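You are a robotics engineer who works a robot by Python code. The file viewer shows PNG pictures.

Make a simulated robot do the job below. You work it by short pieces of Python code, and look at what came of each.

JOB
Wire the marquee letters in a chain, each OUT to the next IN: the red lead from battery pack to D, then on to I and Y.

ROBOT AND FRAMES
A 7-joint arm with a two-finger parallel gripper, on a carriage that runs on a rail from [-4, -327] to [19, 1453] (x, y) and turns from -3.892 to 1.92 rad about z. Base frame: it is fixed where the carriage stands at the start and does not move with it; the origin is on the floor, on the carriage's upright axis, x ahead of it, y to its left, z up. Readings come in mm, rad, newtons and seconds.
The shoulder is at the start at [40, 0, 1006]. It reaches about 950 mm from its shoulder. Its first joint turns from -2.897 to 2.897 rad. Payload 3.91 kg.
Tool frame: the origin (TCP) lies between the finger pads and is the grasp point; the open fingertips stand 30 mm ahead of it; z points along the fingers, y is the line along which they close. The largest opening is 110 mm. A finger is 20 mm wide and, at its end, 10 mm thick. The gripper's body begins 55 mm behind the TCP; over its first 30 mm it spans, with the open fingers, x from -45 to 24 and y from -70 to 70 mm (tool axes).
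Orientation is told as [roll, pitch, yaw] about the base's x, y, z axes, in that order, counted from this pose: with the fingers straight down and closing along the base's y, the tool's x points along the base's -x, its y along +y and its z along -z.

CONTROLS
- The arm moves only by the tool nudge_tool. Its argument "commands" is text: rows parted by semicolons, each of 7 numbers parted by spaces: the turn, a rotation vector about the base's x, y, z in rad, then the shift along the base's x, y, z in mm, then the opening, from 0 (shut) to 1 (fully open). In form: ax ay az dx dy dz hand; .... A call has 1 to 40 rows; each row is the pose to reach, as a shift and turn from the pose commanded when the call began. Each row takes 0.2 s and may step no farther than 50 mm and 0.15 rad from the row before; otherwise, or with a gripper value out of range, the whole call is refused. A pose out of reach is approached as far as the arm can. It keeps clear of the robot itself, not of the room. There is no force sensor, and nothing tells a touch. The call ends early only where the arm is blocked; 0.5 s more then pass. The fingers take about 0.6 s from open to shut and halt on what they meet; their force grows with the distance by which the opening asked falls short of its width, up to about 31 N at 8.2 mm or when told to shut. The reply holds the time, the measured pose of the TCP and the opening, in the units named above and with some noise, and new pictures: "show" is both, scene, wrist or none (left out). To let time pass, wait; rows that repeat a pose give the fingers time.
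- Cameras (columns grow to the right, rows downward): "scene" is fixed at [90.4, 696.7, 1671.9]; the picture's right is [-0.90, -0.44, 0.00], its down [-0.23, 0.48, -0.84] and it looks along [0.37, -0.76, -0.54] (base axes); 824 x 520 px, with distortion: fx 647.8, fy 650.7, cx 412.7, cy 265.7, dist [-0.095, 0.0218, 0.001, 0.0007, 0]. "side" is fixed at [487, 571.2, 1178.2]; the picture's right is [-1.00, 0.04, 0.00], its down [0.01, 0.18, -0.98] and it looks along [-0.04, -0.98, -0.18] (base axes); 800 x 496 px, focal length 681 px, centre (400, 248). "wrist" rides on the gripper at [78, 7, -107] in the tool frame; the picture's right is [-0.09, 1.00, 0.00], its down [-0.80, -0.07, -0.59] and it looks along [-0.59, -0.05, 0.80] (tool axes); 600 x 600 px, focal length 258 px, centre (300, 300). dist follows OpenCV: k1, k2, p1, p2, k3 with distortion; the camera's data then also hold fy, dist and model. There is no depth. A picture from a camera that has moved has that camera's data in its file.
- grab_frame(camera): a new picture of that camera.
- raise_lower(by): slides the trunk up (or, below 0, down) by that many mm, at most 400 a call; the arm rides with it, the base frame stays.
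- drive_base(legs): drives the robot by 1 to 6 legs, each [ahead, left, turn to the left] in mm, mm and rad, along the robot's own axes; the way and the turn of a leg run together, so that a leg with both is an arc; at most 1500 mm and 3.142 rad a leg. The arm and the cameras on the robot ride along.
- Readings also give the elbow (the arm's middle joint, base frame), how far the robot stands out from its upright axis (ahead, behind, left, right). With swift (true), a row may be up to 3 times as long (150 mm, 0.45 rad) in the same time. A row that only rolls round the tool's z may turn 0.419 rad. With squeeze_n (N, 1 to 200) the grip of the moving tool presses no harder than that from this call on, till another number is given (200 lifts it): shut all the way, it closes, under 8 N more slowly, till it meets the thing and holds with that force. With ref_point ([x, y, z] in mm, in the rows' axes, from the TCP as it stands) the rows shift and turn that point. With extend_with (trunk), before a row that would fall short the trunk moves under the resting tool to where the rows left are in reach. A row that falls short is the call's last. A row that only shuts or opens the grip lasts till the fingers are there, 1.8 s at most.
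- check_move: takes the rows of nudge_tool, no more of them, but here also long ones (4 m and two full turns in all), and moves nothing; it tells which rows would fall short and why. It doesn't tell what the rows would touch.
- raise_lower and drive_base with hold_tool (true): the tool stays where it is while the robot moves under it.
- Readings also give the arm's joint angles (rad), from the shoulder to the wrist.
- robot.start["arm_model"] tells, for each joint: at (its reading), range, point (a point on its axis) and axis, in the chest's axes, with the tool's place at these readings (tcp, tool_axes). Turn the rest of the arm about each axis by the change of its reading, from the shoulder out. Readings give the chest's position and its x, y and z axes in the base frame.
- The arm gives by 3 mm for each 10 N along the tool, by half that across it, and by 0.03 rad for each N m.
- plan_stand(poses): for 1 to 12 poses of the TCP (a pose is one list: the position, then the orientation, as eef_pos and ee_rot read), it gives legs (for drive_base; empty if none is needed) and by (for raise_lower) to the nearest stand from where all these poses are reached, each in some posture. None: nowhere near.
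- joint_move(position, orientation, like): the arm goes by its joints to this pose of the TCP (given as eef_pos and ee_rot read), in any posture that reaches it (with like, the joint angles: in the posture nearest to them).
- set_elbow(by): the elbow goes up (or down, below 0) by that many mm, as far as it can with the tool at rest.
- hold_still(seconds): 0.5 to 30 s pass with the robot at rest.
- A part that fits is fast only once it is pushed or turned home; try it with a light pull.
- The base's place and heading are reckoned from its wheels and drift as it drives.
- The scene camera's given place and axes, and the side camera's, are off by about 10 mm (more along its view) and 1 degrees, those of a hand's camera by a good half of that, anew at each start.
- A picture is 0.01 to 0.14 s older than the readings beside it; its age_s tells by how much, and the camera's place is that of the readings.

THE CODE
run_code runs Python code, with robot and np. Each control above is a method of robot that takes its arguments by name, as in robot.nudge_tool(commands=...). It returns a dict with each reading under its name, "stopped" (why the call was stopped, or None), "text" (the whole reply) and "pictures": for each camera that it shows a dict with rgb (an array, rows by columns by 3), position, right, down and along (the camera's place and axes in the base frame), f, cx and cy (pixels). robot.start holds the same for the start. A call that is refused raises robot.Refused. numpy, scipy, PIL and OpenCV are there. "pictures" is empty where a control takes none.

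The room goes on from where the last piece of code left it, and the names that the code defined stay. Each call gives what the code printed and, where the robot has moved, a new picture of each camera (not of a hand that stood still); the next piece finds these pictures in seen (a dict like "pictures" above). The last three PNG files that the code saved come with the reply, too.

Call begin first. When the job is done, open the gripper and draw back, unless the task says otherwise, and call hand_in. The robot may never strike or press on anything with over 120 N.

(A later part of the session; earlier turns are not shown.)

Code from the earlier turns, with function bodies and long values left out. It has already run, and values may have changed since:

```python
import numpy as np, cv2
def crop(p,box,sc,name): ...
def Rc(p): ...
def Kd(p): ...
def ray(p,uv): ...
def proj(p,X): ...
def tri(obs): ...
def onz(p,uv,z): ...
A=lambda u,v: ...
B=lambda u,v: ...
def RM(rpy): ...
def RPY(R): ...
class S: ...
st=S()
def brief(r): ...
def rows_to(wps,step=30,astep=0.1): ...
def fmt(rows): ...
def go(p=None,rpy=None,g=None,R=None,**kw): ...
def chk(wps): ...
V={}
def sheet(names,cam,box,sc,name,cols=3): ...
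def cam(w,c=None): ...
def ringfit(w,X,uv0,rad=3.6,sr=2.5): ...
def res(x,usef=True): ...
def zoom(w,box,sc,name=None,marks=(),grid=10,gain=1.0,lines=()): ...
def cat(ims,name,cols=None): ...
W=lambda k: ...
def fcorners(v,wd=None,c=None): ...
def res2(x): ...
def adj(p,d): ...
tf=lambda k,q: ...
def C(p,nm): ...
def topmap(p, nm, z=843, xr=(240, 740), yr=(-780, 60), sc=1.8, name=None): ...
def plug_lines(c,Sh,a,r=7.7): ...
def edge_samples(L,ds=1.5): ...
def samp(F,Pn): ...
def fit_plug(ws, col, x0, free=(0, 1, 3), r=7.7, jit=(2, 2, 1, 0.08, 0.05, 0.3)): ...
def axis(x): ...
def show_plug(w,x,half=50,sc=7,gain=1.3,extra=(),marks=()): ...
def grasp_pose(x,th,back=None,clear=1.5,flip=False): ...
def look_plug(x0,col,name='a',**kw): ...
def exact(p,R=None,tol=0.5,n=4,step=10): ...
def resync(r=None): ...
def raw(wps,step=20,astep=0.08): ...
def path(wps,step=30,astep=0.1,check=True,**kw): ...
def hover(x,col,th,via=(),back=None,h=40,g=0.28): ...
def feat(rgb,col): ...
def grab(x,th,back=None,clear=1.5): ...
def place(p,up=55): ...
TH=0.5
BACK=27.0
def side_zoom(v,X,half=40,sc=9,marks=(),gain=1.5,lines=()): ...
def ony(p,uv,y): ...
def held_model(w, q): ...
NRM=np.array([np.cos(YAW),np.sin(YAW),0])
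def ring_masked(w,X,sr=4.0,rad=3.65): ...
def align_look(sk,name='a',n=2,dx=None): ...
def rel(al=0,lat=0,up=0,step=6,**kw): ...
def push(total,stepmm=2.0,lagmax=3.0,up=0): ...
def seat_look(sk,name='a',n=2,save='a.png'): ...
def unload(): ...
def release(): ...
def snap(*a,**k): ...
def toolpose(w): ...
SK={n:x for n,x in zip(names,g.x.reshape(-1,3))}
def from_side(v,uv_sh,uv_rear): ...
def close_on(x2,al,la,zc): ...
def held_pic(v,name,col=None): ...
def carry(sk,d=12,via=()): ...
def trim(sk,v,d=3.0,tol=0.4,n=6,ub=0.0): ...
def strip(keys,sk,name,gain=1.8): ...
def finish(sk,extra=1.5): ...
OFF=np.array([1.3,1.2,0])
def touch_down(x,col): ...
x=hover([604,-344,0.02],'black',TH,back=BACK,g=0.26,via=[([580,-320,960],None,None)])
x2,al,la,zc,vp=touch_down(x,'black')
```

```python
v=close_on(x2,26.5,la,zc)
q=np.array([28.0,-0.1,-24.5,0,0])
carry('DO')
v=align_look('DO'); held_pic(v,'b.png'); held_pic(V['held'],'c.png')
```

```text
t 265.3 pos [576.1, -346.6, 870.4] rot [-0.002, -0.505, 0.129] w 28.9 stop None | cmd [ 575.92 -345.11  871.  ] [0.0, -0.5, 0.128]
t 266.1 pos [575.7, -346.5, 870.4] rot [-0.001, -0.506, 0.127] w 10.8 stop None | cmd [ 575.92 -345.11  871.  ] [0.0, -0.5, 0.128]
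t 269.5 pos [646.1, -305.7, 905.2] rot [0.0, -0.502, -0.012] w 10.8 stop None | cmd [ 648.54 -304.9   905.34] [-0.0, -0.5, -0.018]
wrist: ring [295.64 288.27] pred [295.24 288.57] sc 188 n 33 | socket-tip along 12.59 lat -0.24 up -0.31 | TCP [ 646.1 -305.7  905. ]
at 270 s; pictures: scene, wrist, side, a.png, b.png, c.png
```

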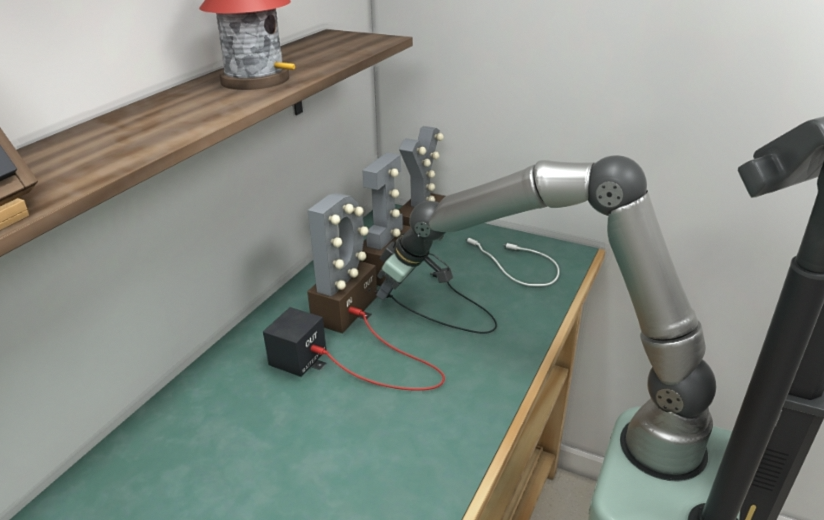

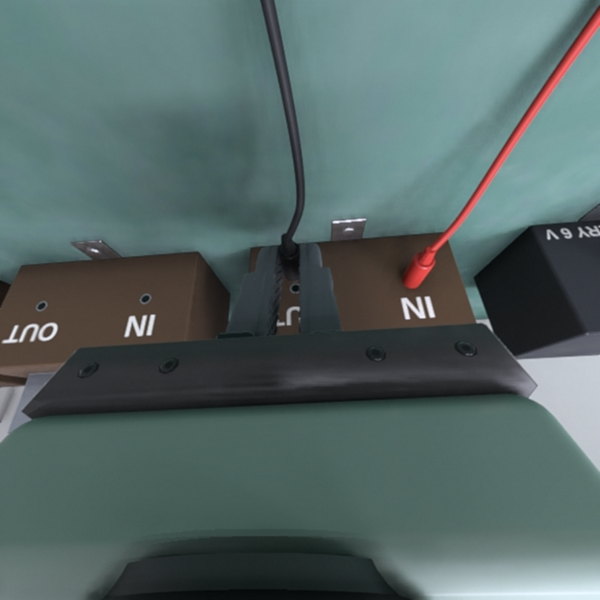

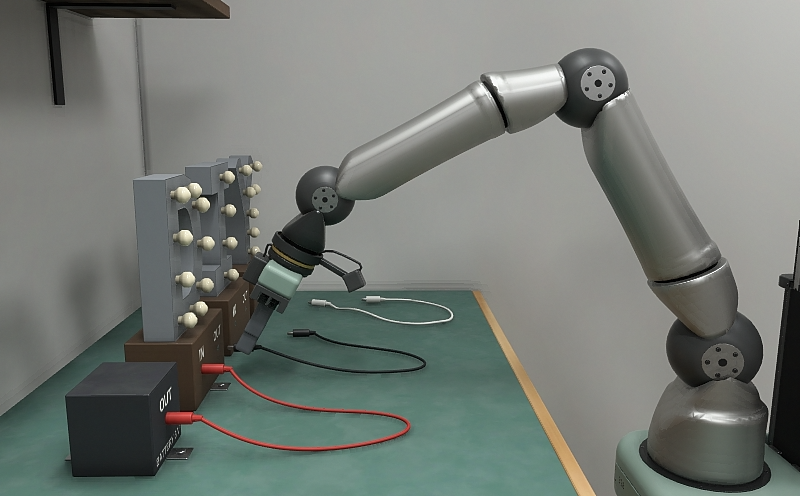

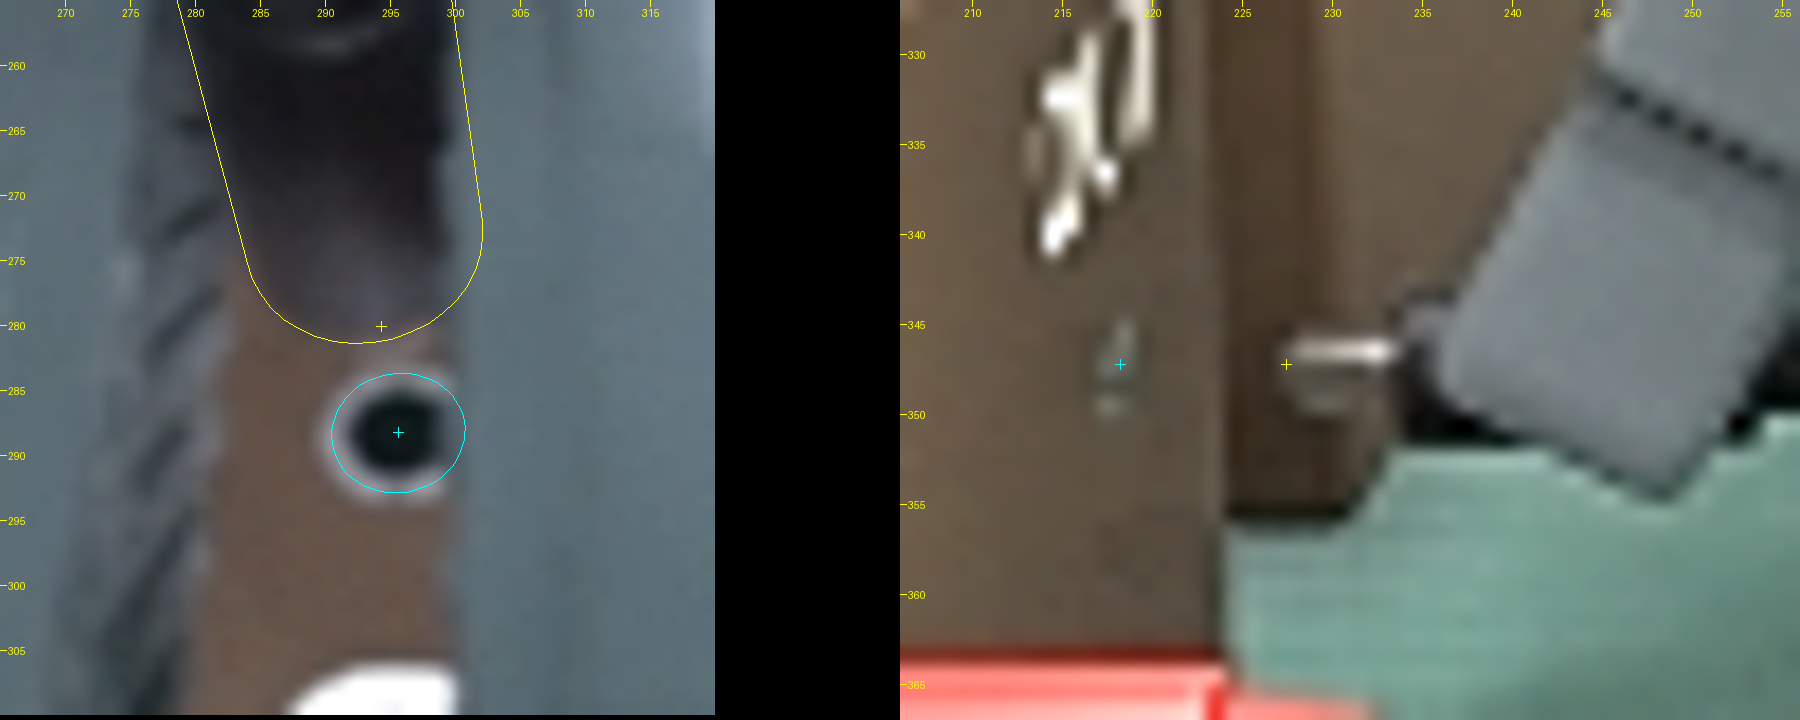

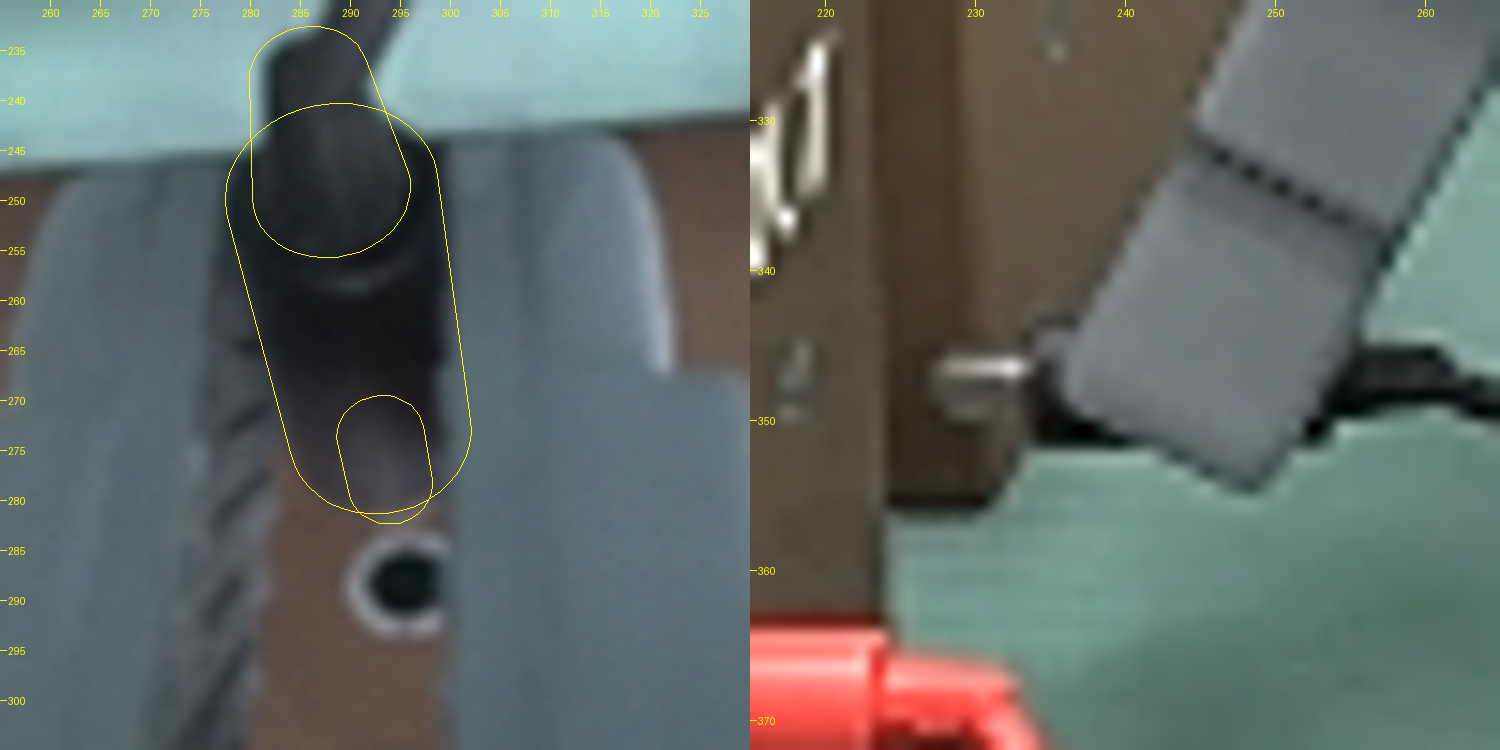

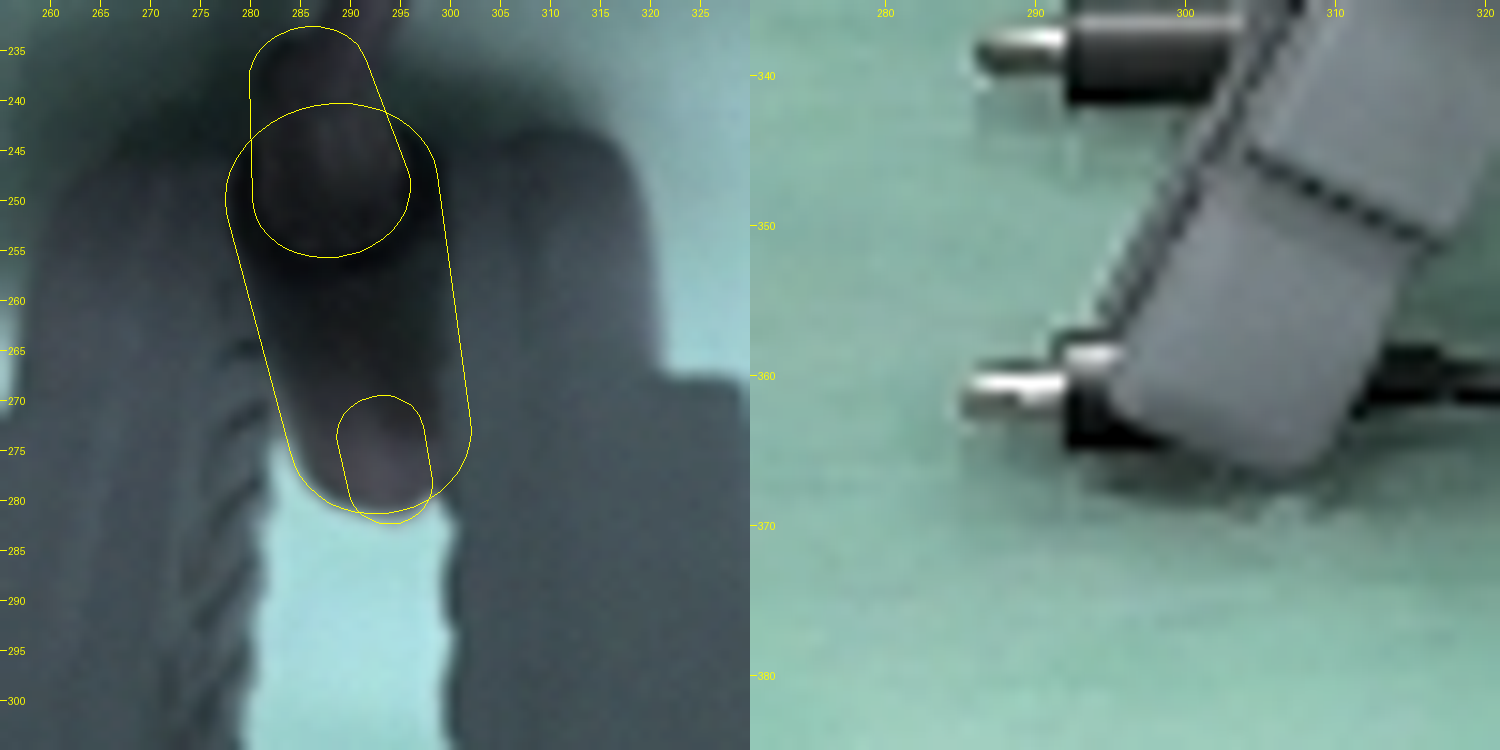

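```python
rel(8.5,-0.2,0.2,step=3)
v=align_look('DO')
v=trim('DO',v,ub=0.4)
```

```text
t 271.0 pos [656.7, -306.4, 904.4] rot [-0.001, -0.502, -0.012] w 10.8 stop None | cmd [ 657.04 -305.25  905.54] [-0.0, -0.5, -0.018]
wrist: ring [295.66 282.81] pred [294.56 283.56] sc 145 n 20 | socket-tip along 2.66 lat 0.60 up 0.64 | TCP [ 656.6 -306.3  904.3]
wrist: ring [294.32 281.93] pred [294.12 282.58] sc 134 n 19 | socket-tip along 3.48 lat -0.35 up -0.54 | TCP [ 655.  -305.5  904.9]
aligned
at 273 s; pictures: scene, wrist, side, a.png
```

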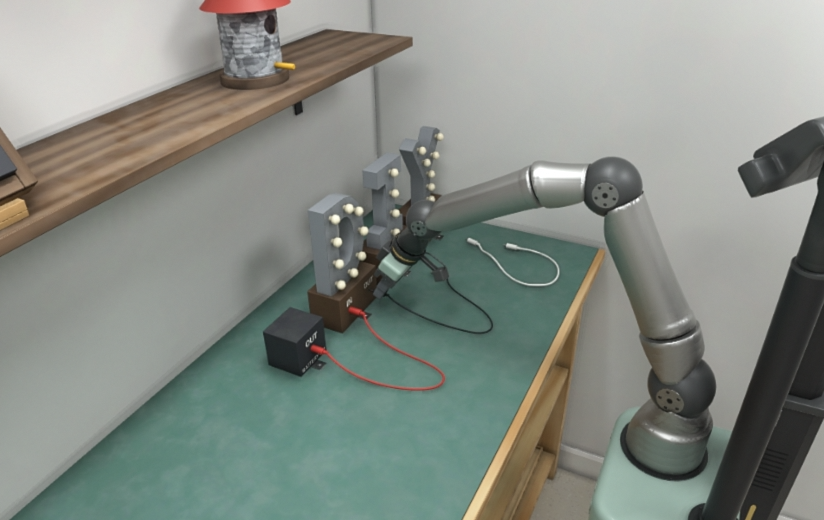

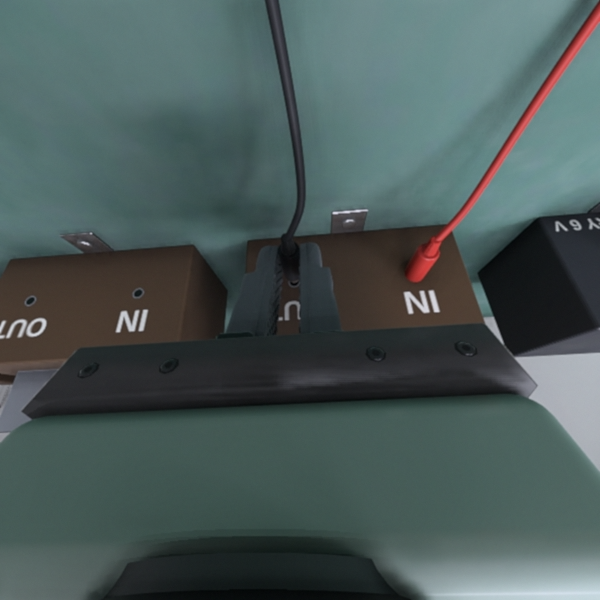

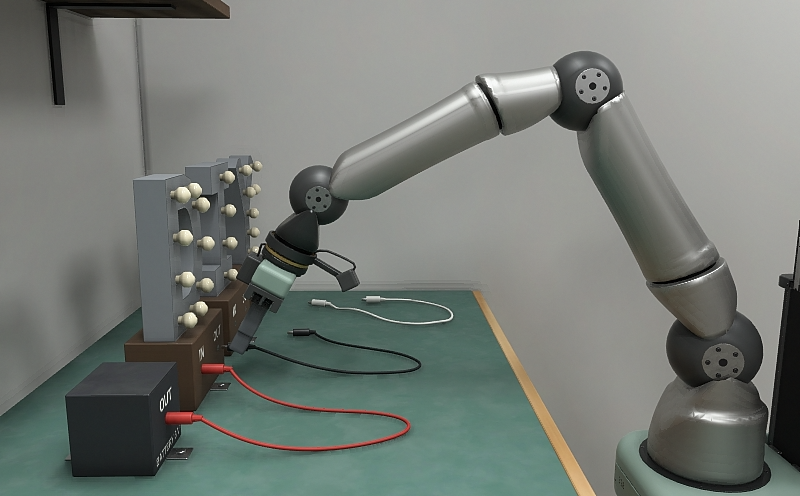

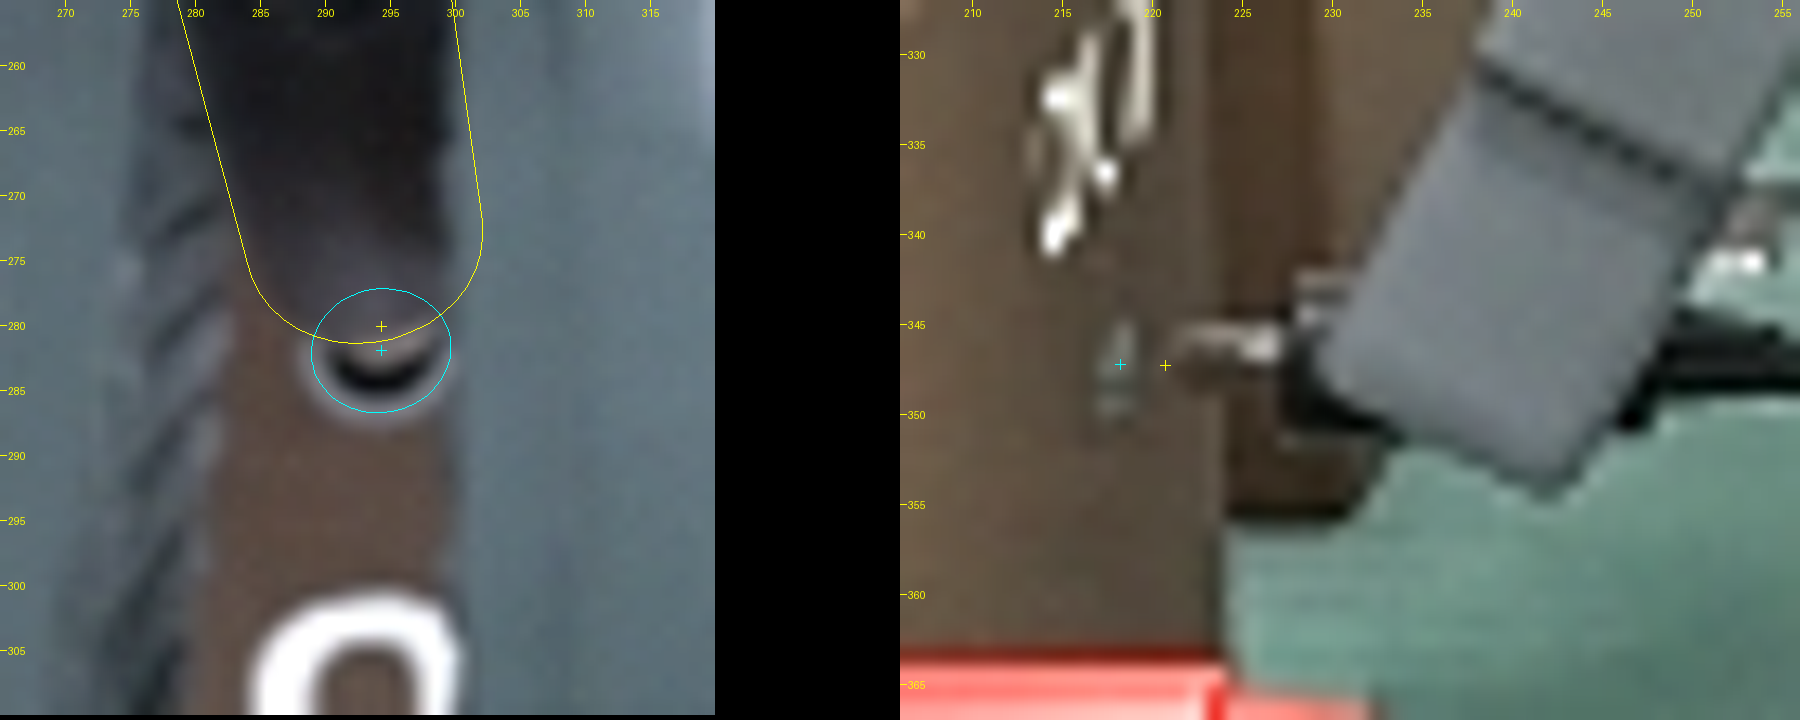

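```python
rel(1,-0.2,-0.35,quiet=True)
push(7.5,1.5,lagmax=99)
v=seat_look('DO')
```

```text
cmd 1.5 got along 2.9 lat 1.6 up 0.0 [-0.001, -0.502, -0.012] 10.8
cmd 3.0 got along 3.0 lat 0.8 up -0.9 [0.0, -0.502, -0.012] 10.8
cmd 4.5 got along 4.4 lat -0.5 up 0.7 [0.001, -0.498, -0.013] 10.8
cmd 6.0 got along 5.1 lat 0.8 up -0.5 [0.0, -0.499, -0.014] 10.8
cmd 7.5 got along 7.0 lat 1.1 up -0.1 [-0.001, -0.492, -0.012] 10.8
TCP [ 662.6 -304.7  905.5] cmd [ 665.3  -305.15  905.97]
at 276 s; pictures: scene, wrist, side, a.png
```

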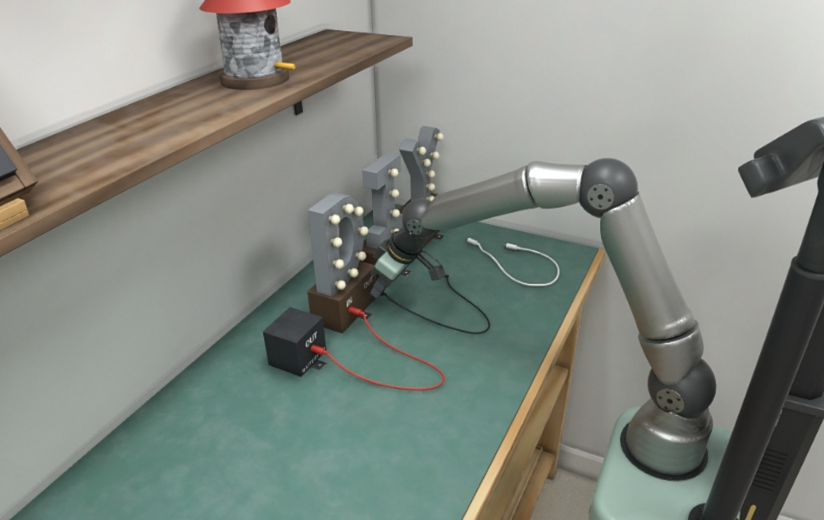

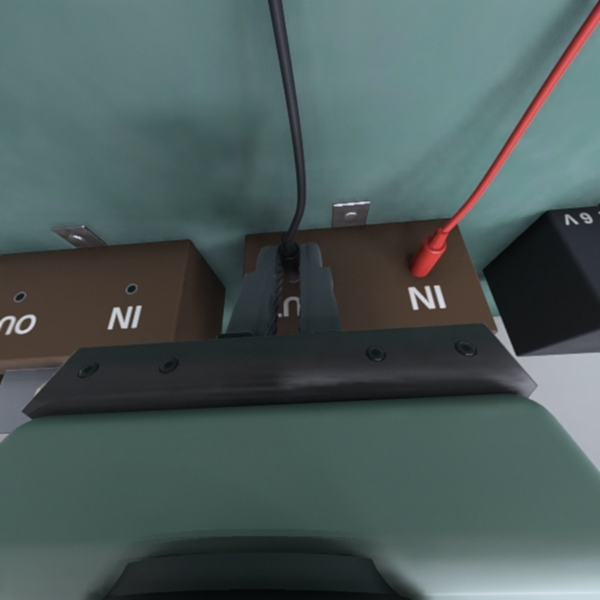

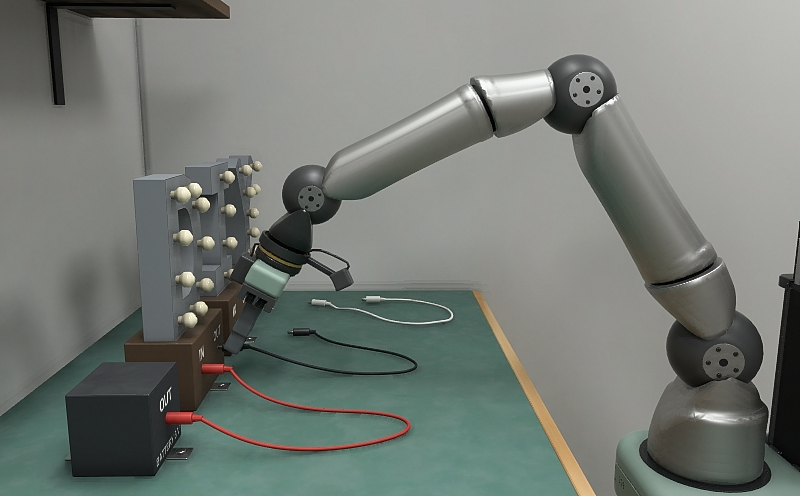

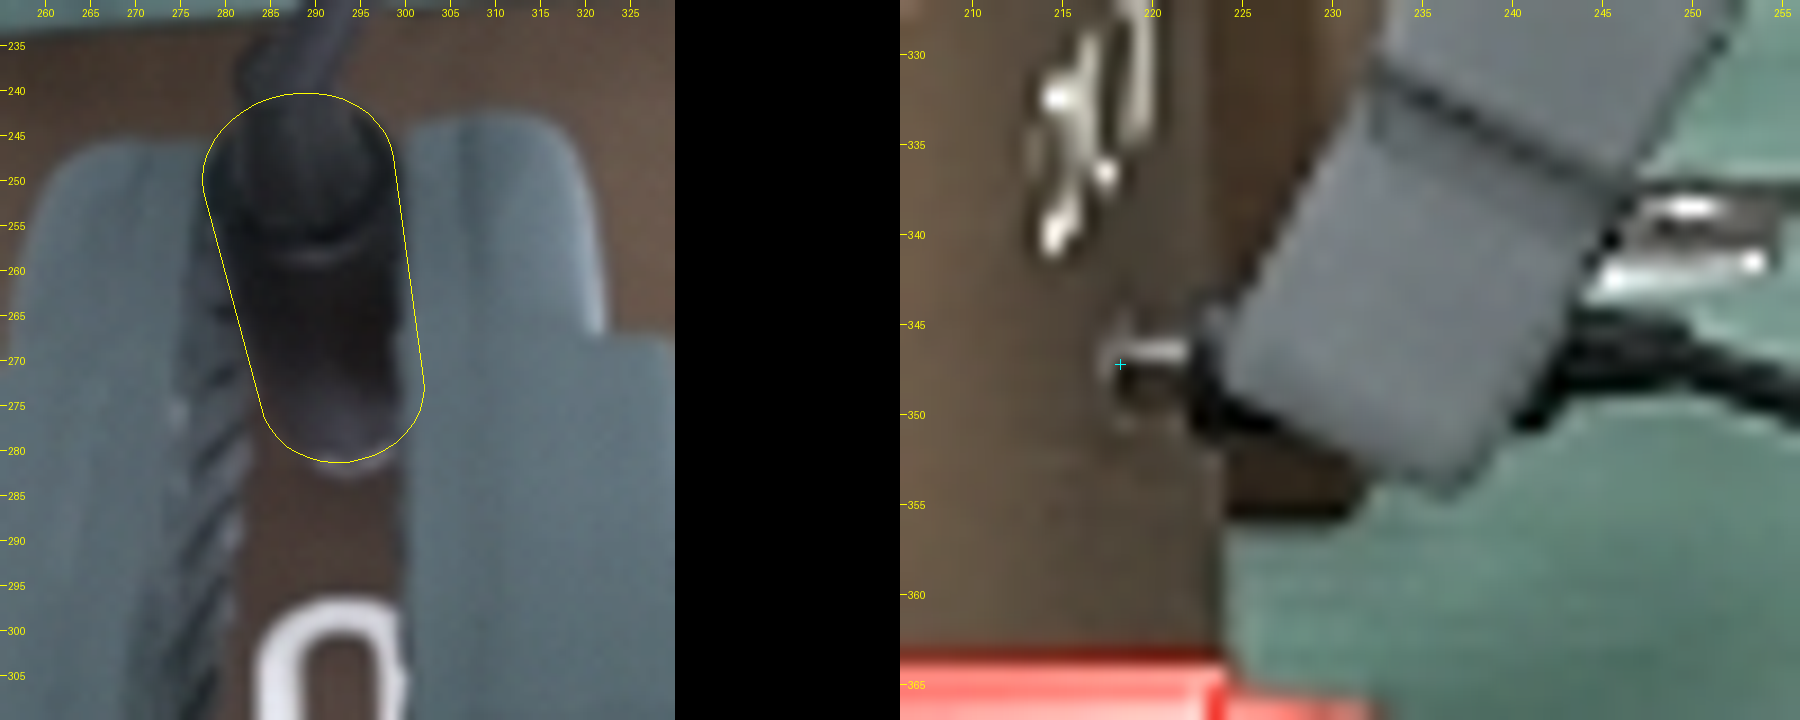

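```python
push(10.5,1.5,lagmax=99)
v=seat_look('DO')
```

```text
cmd 1.5 got along 1.6 lat -1.2 up 0.0 [-0.001, -0.49, -0.012] 10.8
cmd 3.0 got along 1.2 lat 0.3 up -0.8 [-0.001, -0.488, -0.014] 10.8
cmd 4.5 got along 3.5 lat -0.9 up 0.7 [-0.001, -0.487, -0.013] 10.8
cmd 6.0 got along 4.2 lat -1.4 up 0.1 [-0.001, -0.487, -0.013] 10.8
cmd 7.5 got along 6.9 lat -0.9 up -0.5 [-0.002, -0.489, -0.012] 10.8
cmd 9.0 got along 7.0 lat -0.9 up -0.4 [-0.001, -0.487, -0.012] 10.8
cmd 10.5 got along 7.1 lat -0.9 up -0.3 [-0.003, -0.479, -0.013] 10.8
TCP [ 669.7 -305.7  905.3] cmd [ 675.8  -305.34  905.97]
at 280 s; pictures: scene, wrist, side, a.png
```

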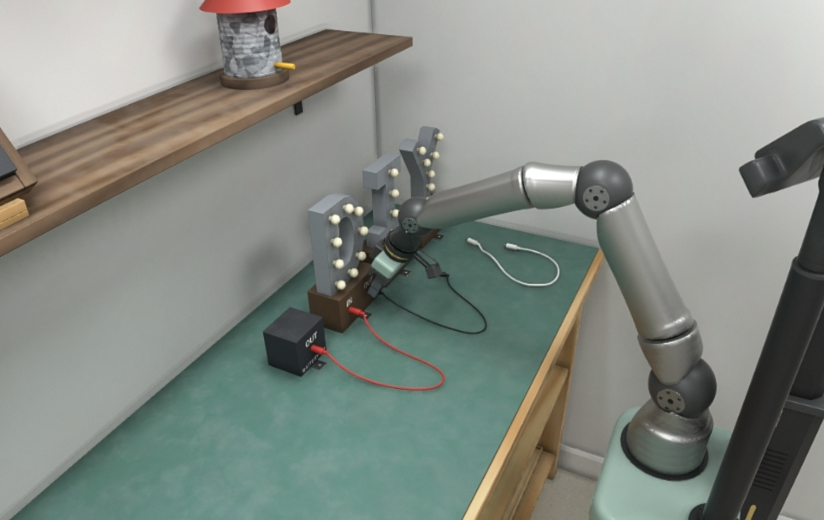

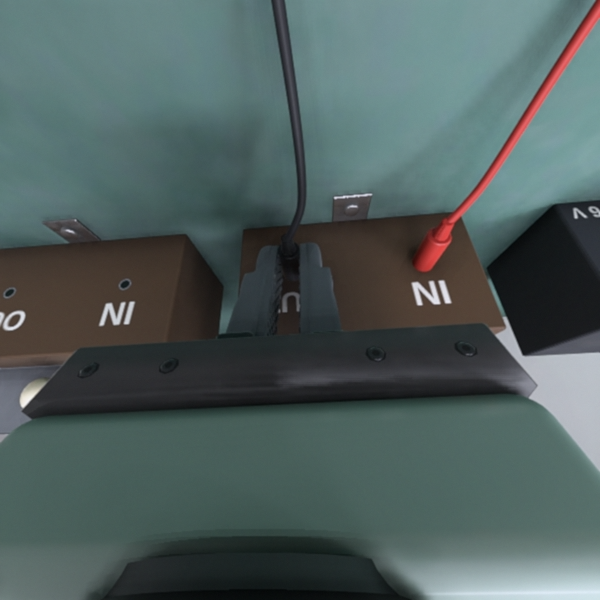

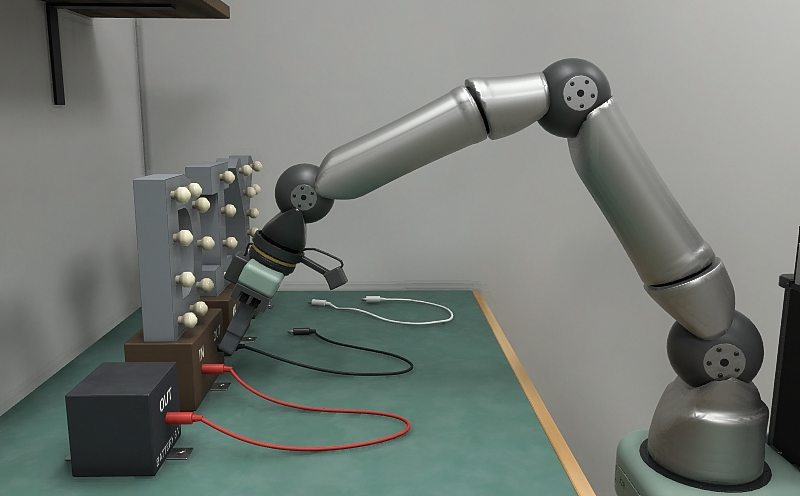

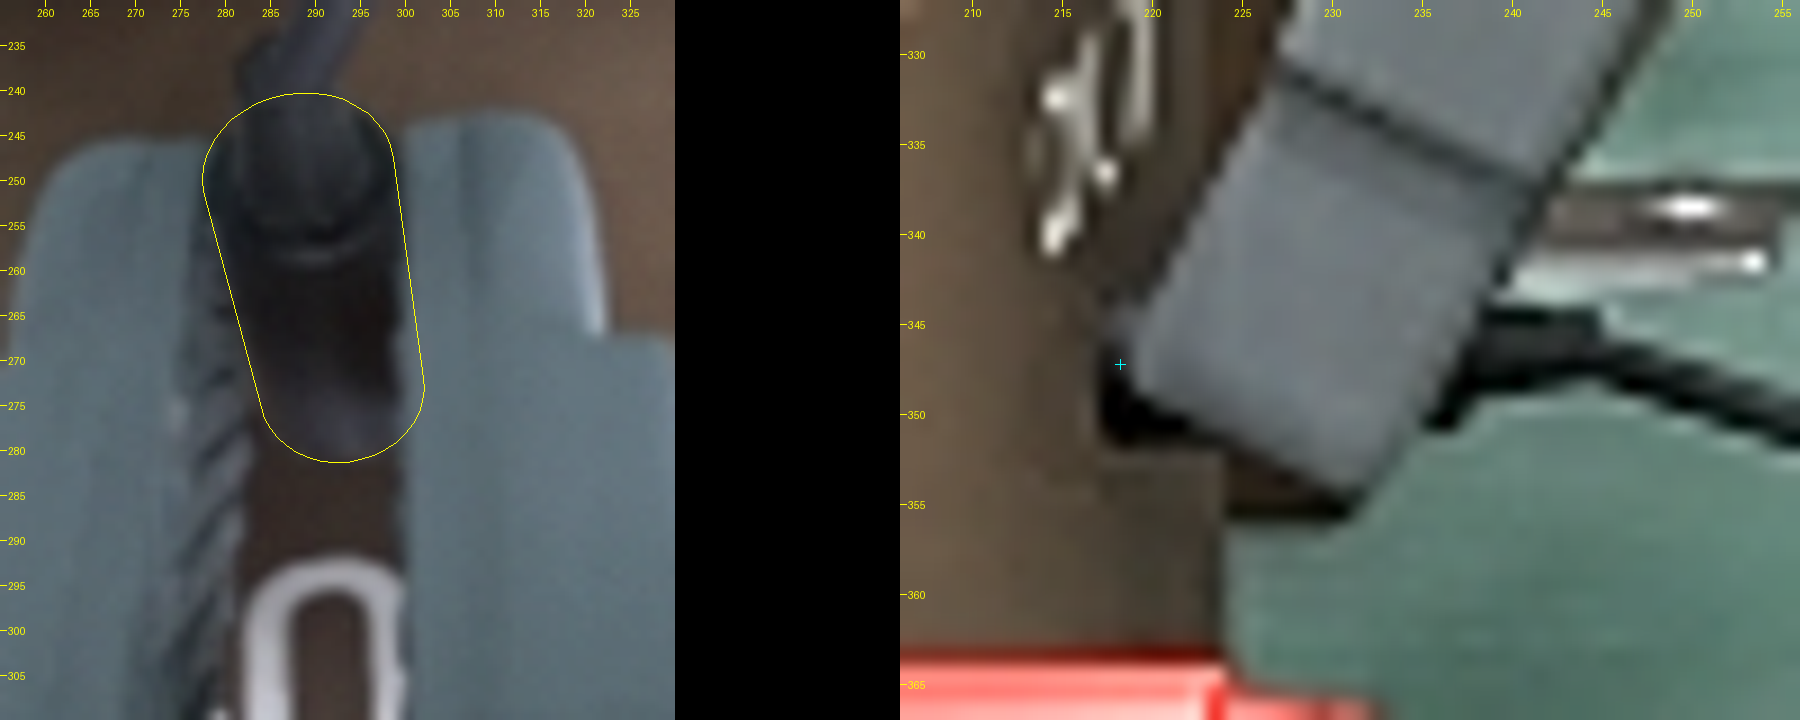

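```python
v=finish('DO',extra=0)
```

```text
t 281.3 pos [669.4, -305.7, 904.9] rot [-0.002, -0.492, -0.013] w 10.8 stop None | cmd [ 671.21 -305.26  905.97] [-0.0, -0.5, -0.018]
t 282.3 pos [669.3, -305.7, 905.0] rot [-0.001, -0.497, -0.016] w 12.1 stop None | cmd [ 671.21 -305.26  905.97] [-0.0, -0.5, -0.018]
t 283.3 pos [669.1, -306.7, 905.8] rot [0.002, -0.505, -0.019] w 12.2 stop None | cmd [ 667.71 -305.2   905.97] [-0.0, -0.5, -0.018]
t 287.0 pos [611.5, -304.9, 948.5] rot [-0.003, -0.499, -0.016] w 29.1 stop None | cmd [ 612.72 -304.21  950.97] [-0.0, -0.5, -0.018]
at 287 s; pictures: scene, wrist, side, a.png, b.png
```

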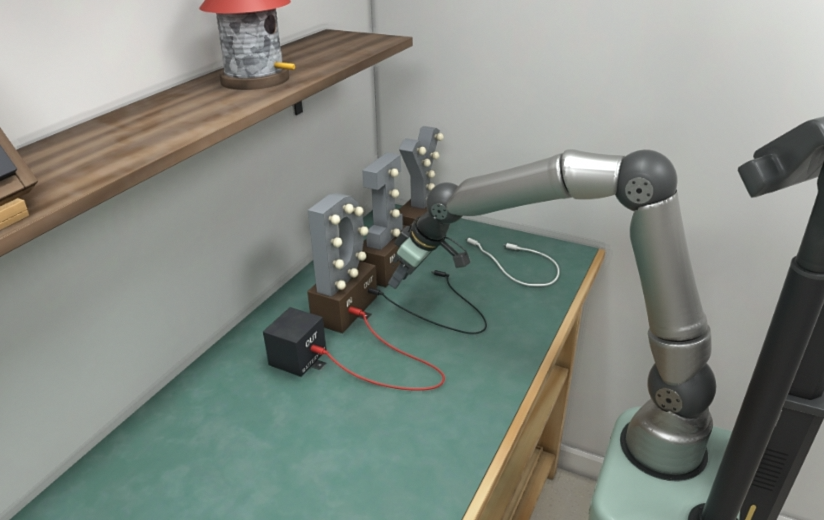

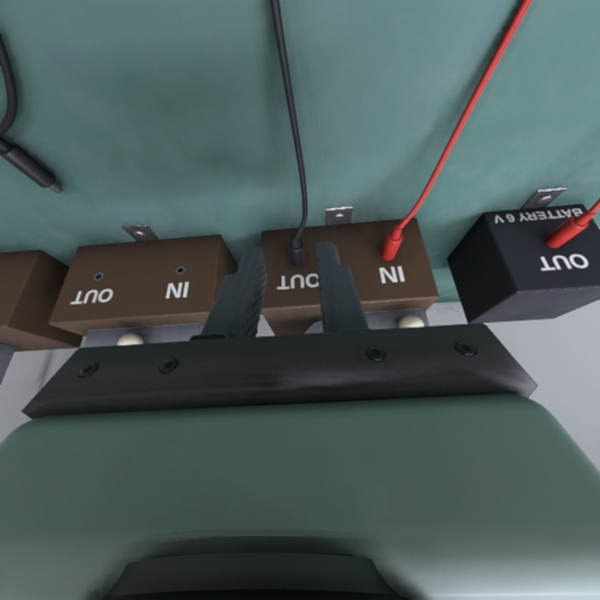

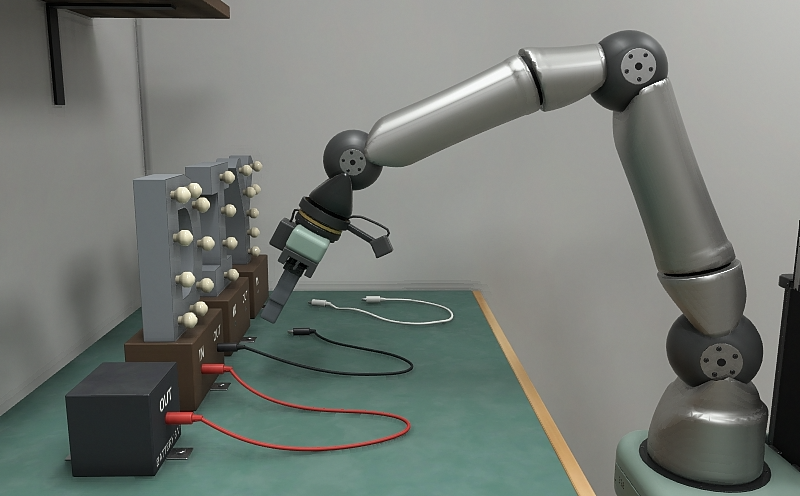

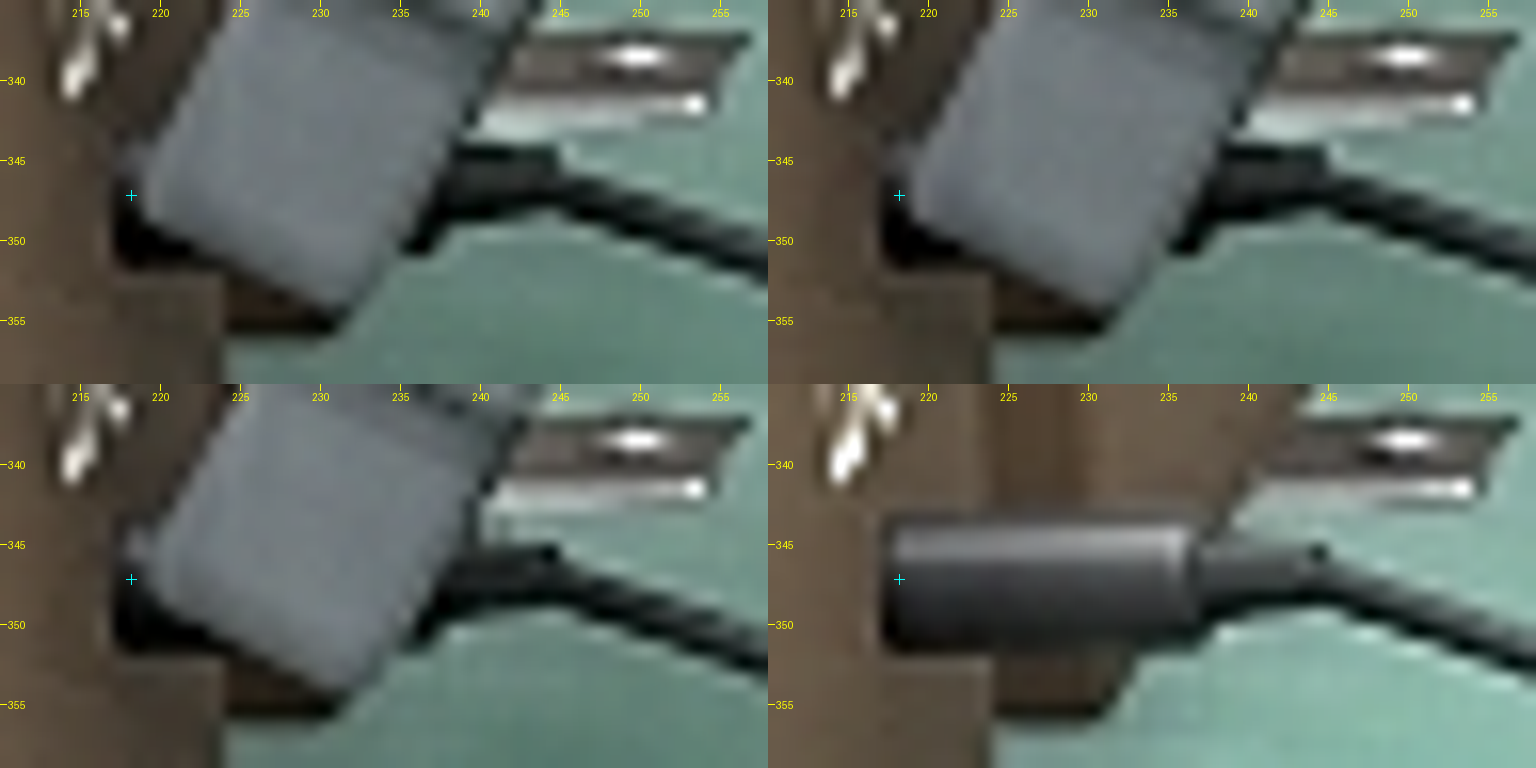

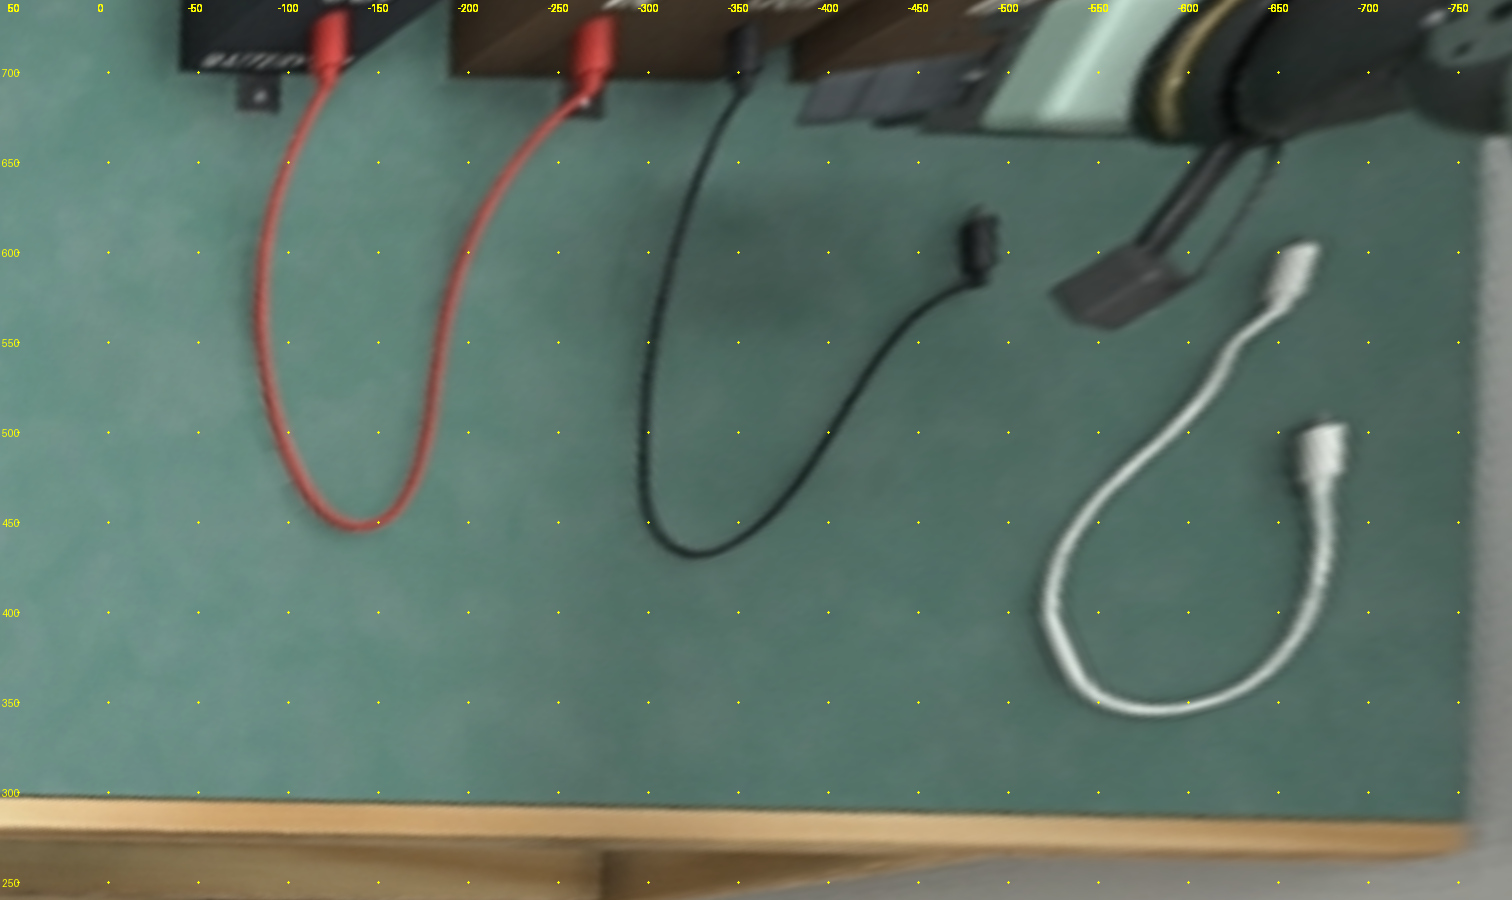

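```python
x=hover([617,-479,0.05],'black',TH,back=BACK,g=0.26,via=[([585,-440,960],None,None)])
BACK=28.0
x2,al,la,zc,vp=touch_down(x,'black')
```

```text
t 289.5 pos [588.4, -480.7, 910.8] rot [0.001, -0.501, 0.051] w 29.1 stop None | cmd [ 590.03 -480.35  913.22] [0.0, -0.5, 0.05]
plug [ 615.56 -478.99  847.1 ] yaw 0.045 score 24.8
t 290.5 pos [586.2, -480.5, 886.2] rot [0.0, -0.501, 0.049] w 29.1 stop None | cmd [ 588.58 -480.2   889.22] [0.0, -0.5, 0.045]
plug [ 608.06 -479.85  847.1 ] yaw 0.037 score 19.3
[0.679, 0.389, 0.291, 1.749, 0.208, 0.581, -0.628]
cmd z, read z [(874.2, 873.4), (872.7, 872.5), (871.2, 871.2), (870.0, 871.2)]
in hand: along 34.4 lat -0.4 dyaw 0.004 score 21
at 294 s; pictures: scene, wrist, side, a.png, b.png
```

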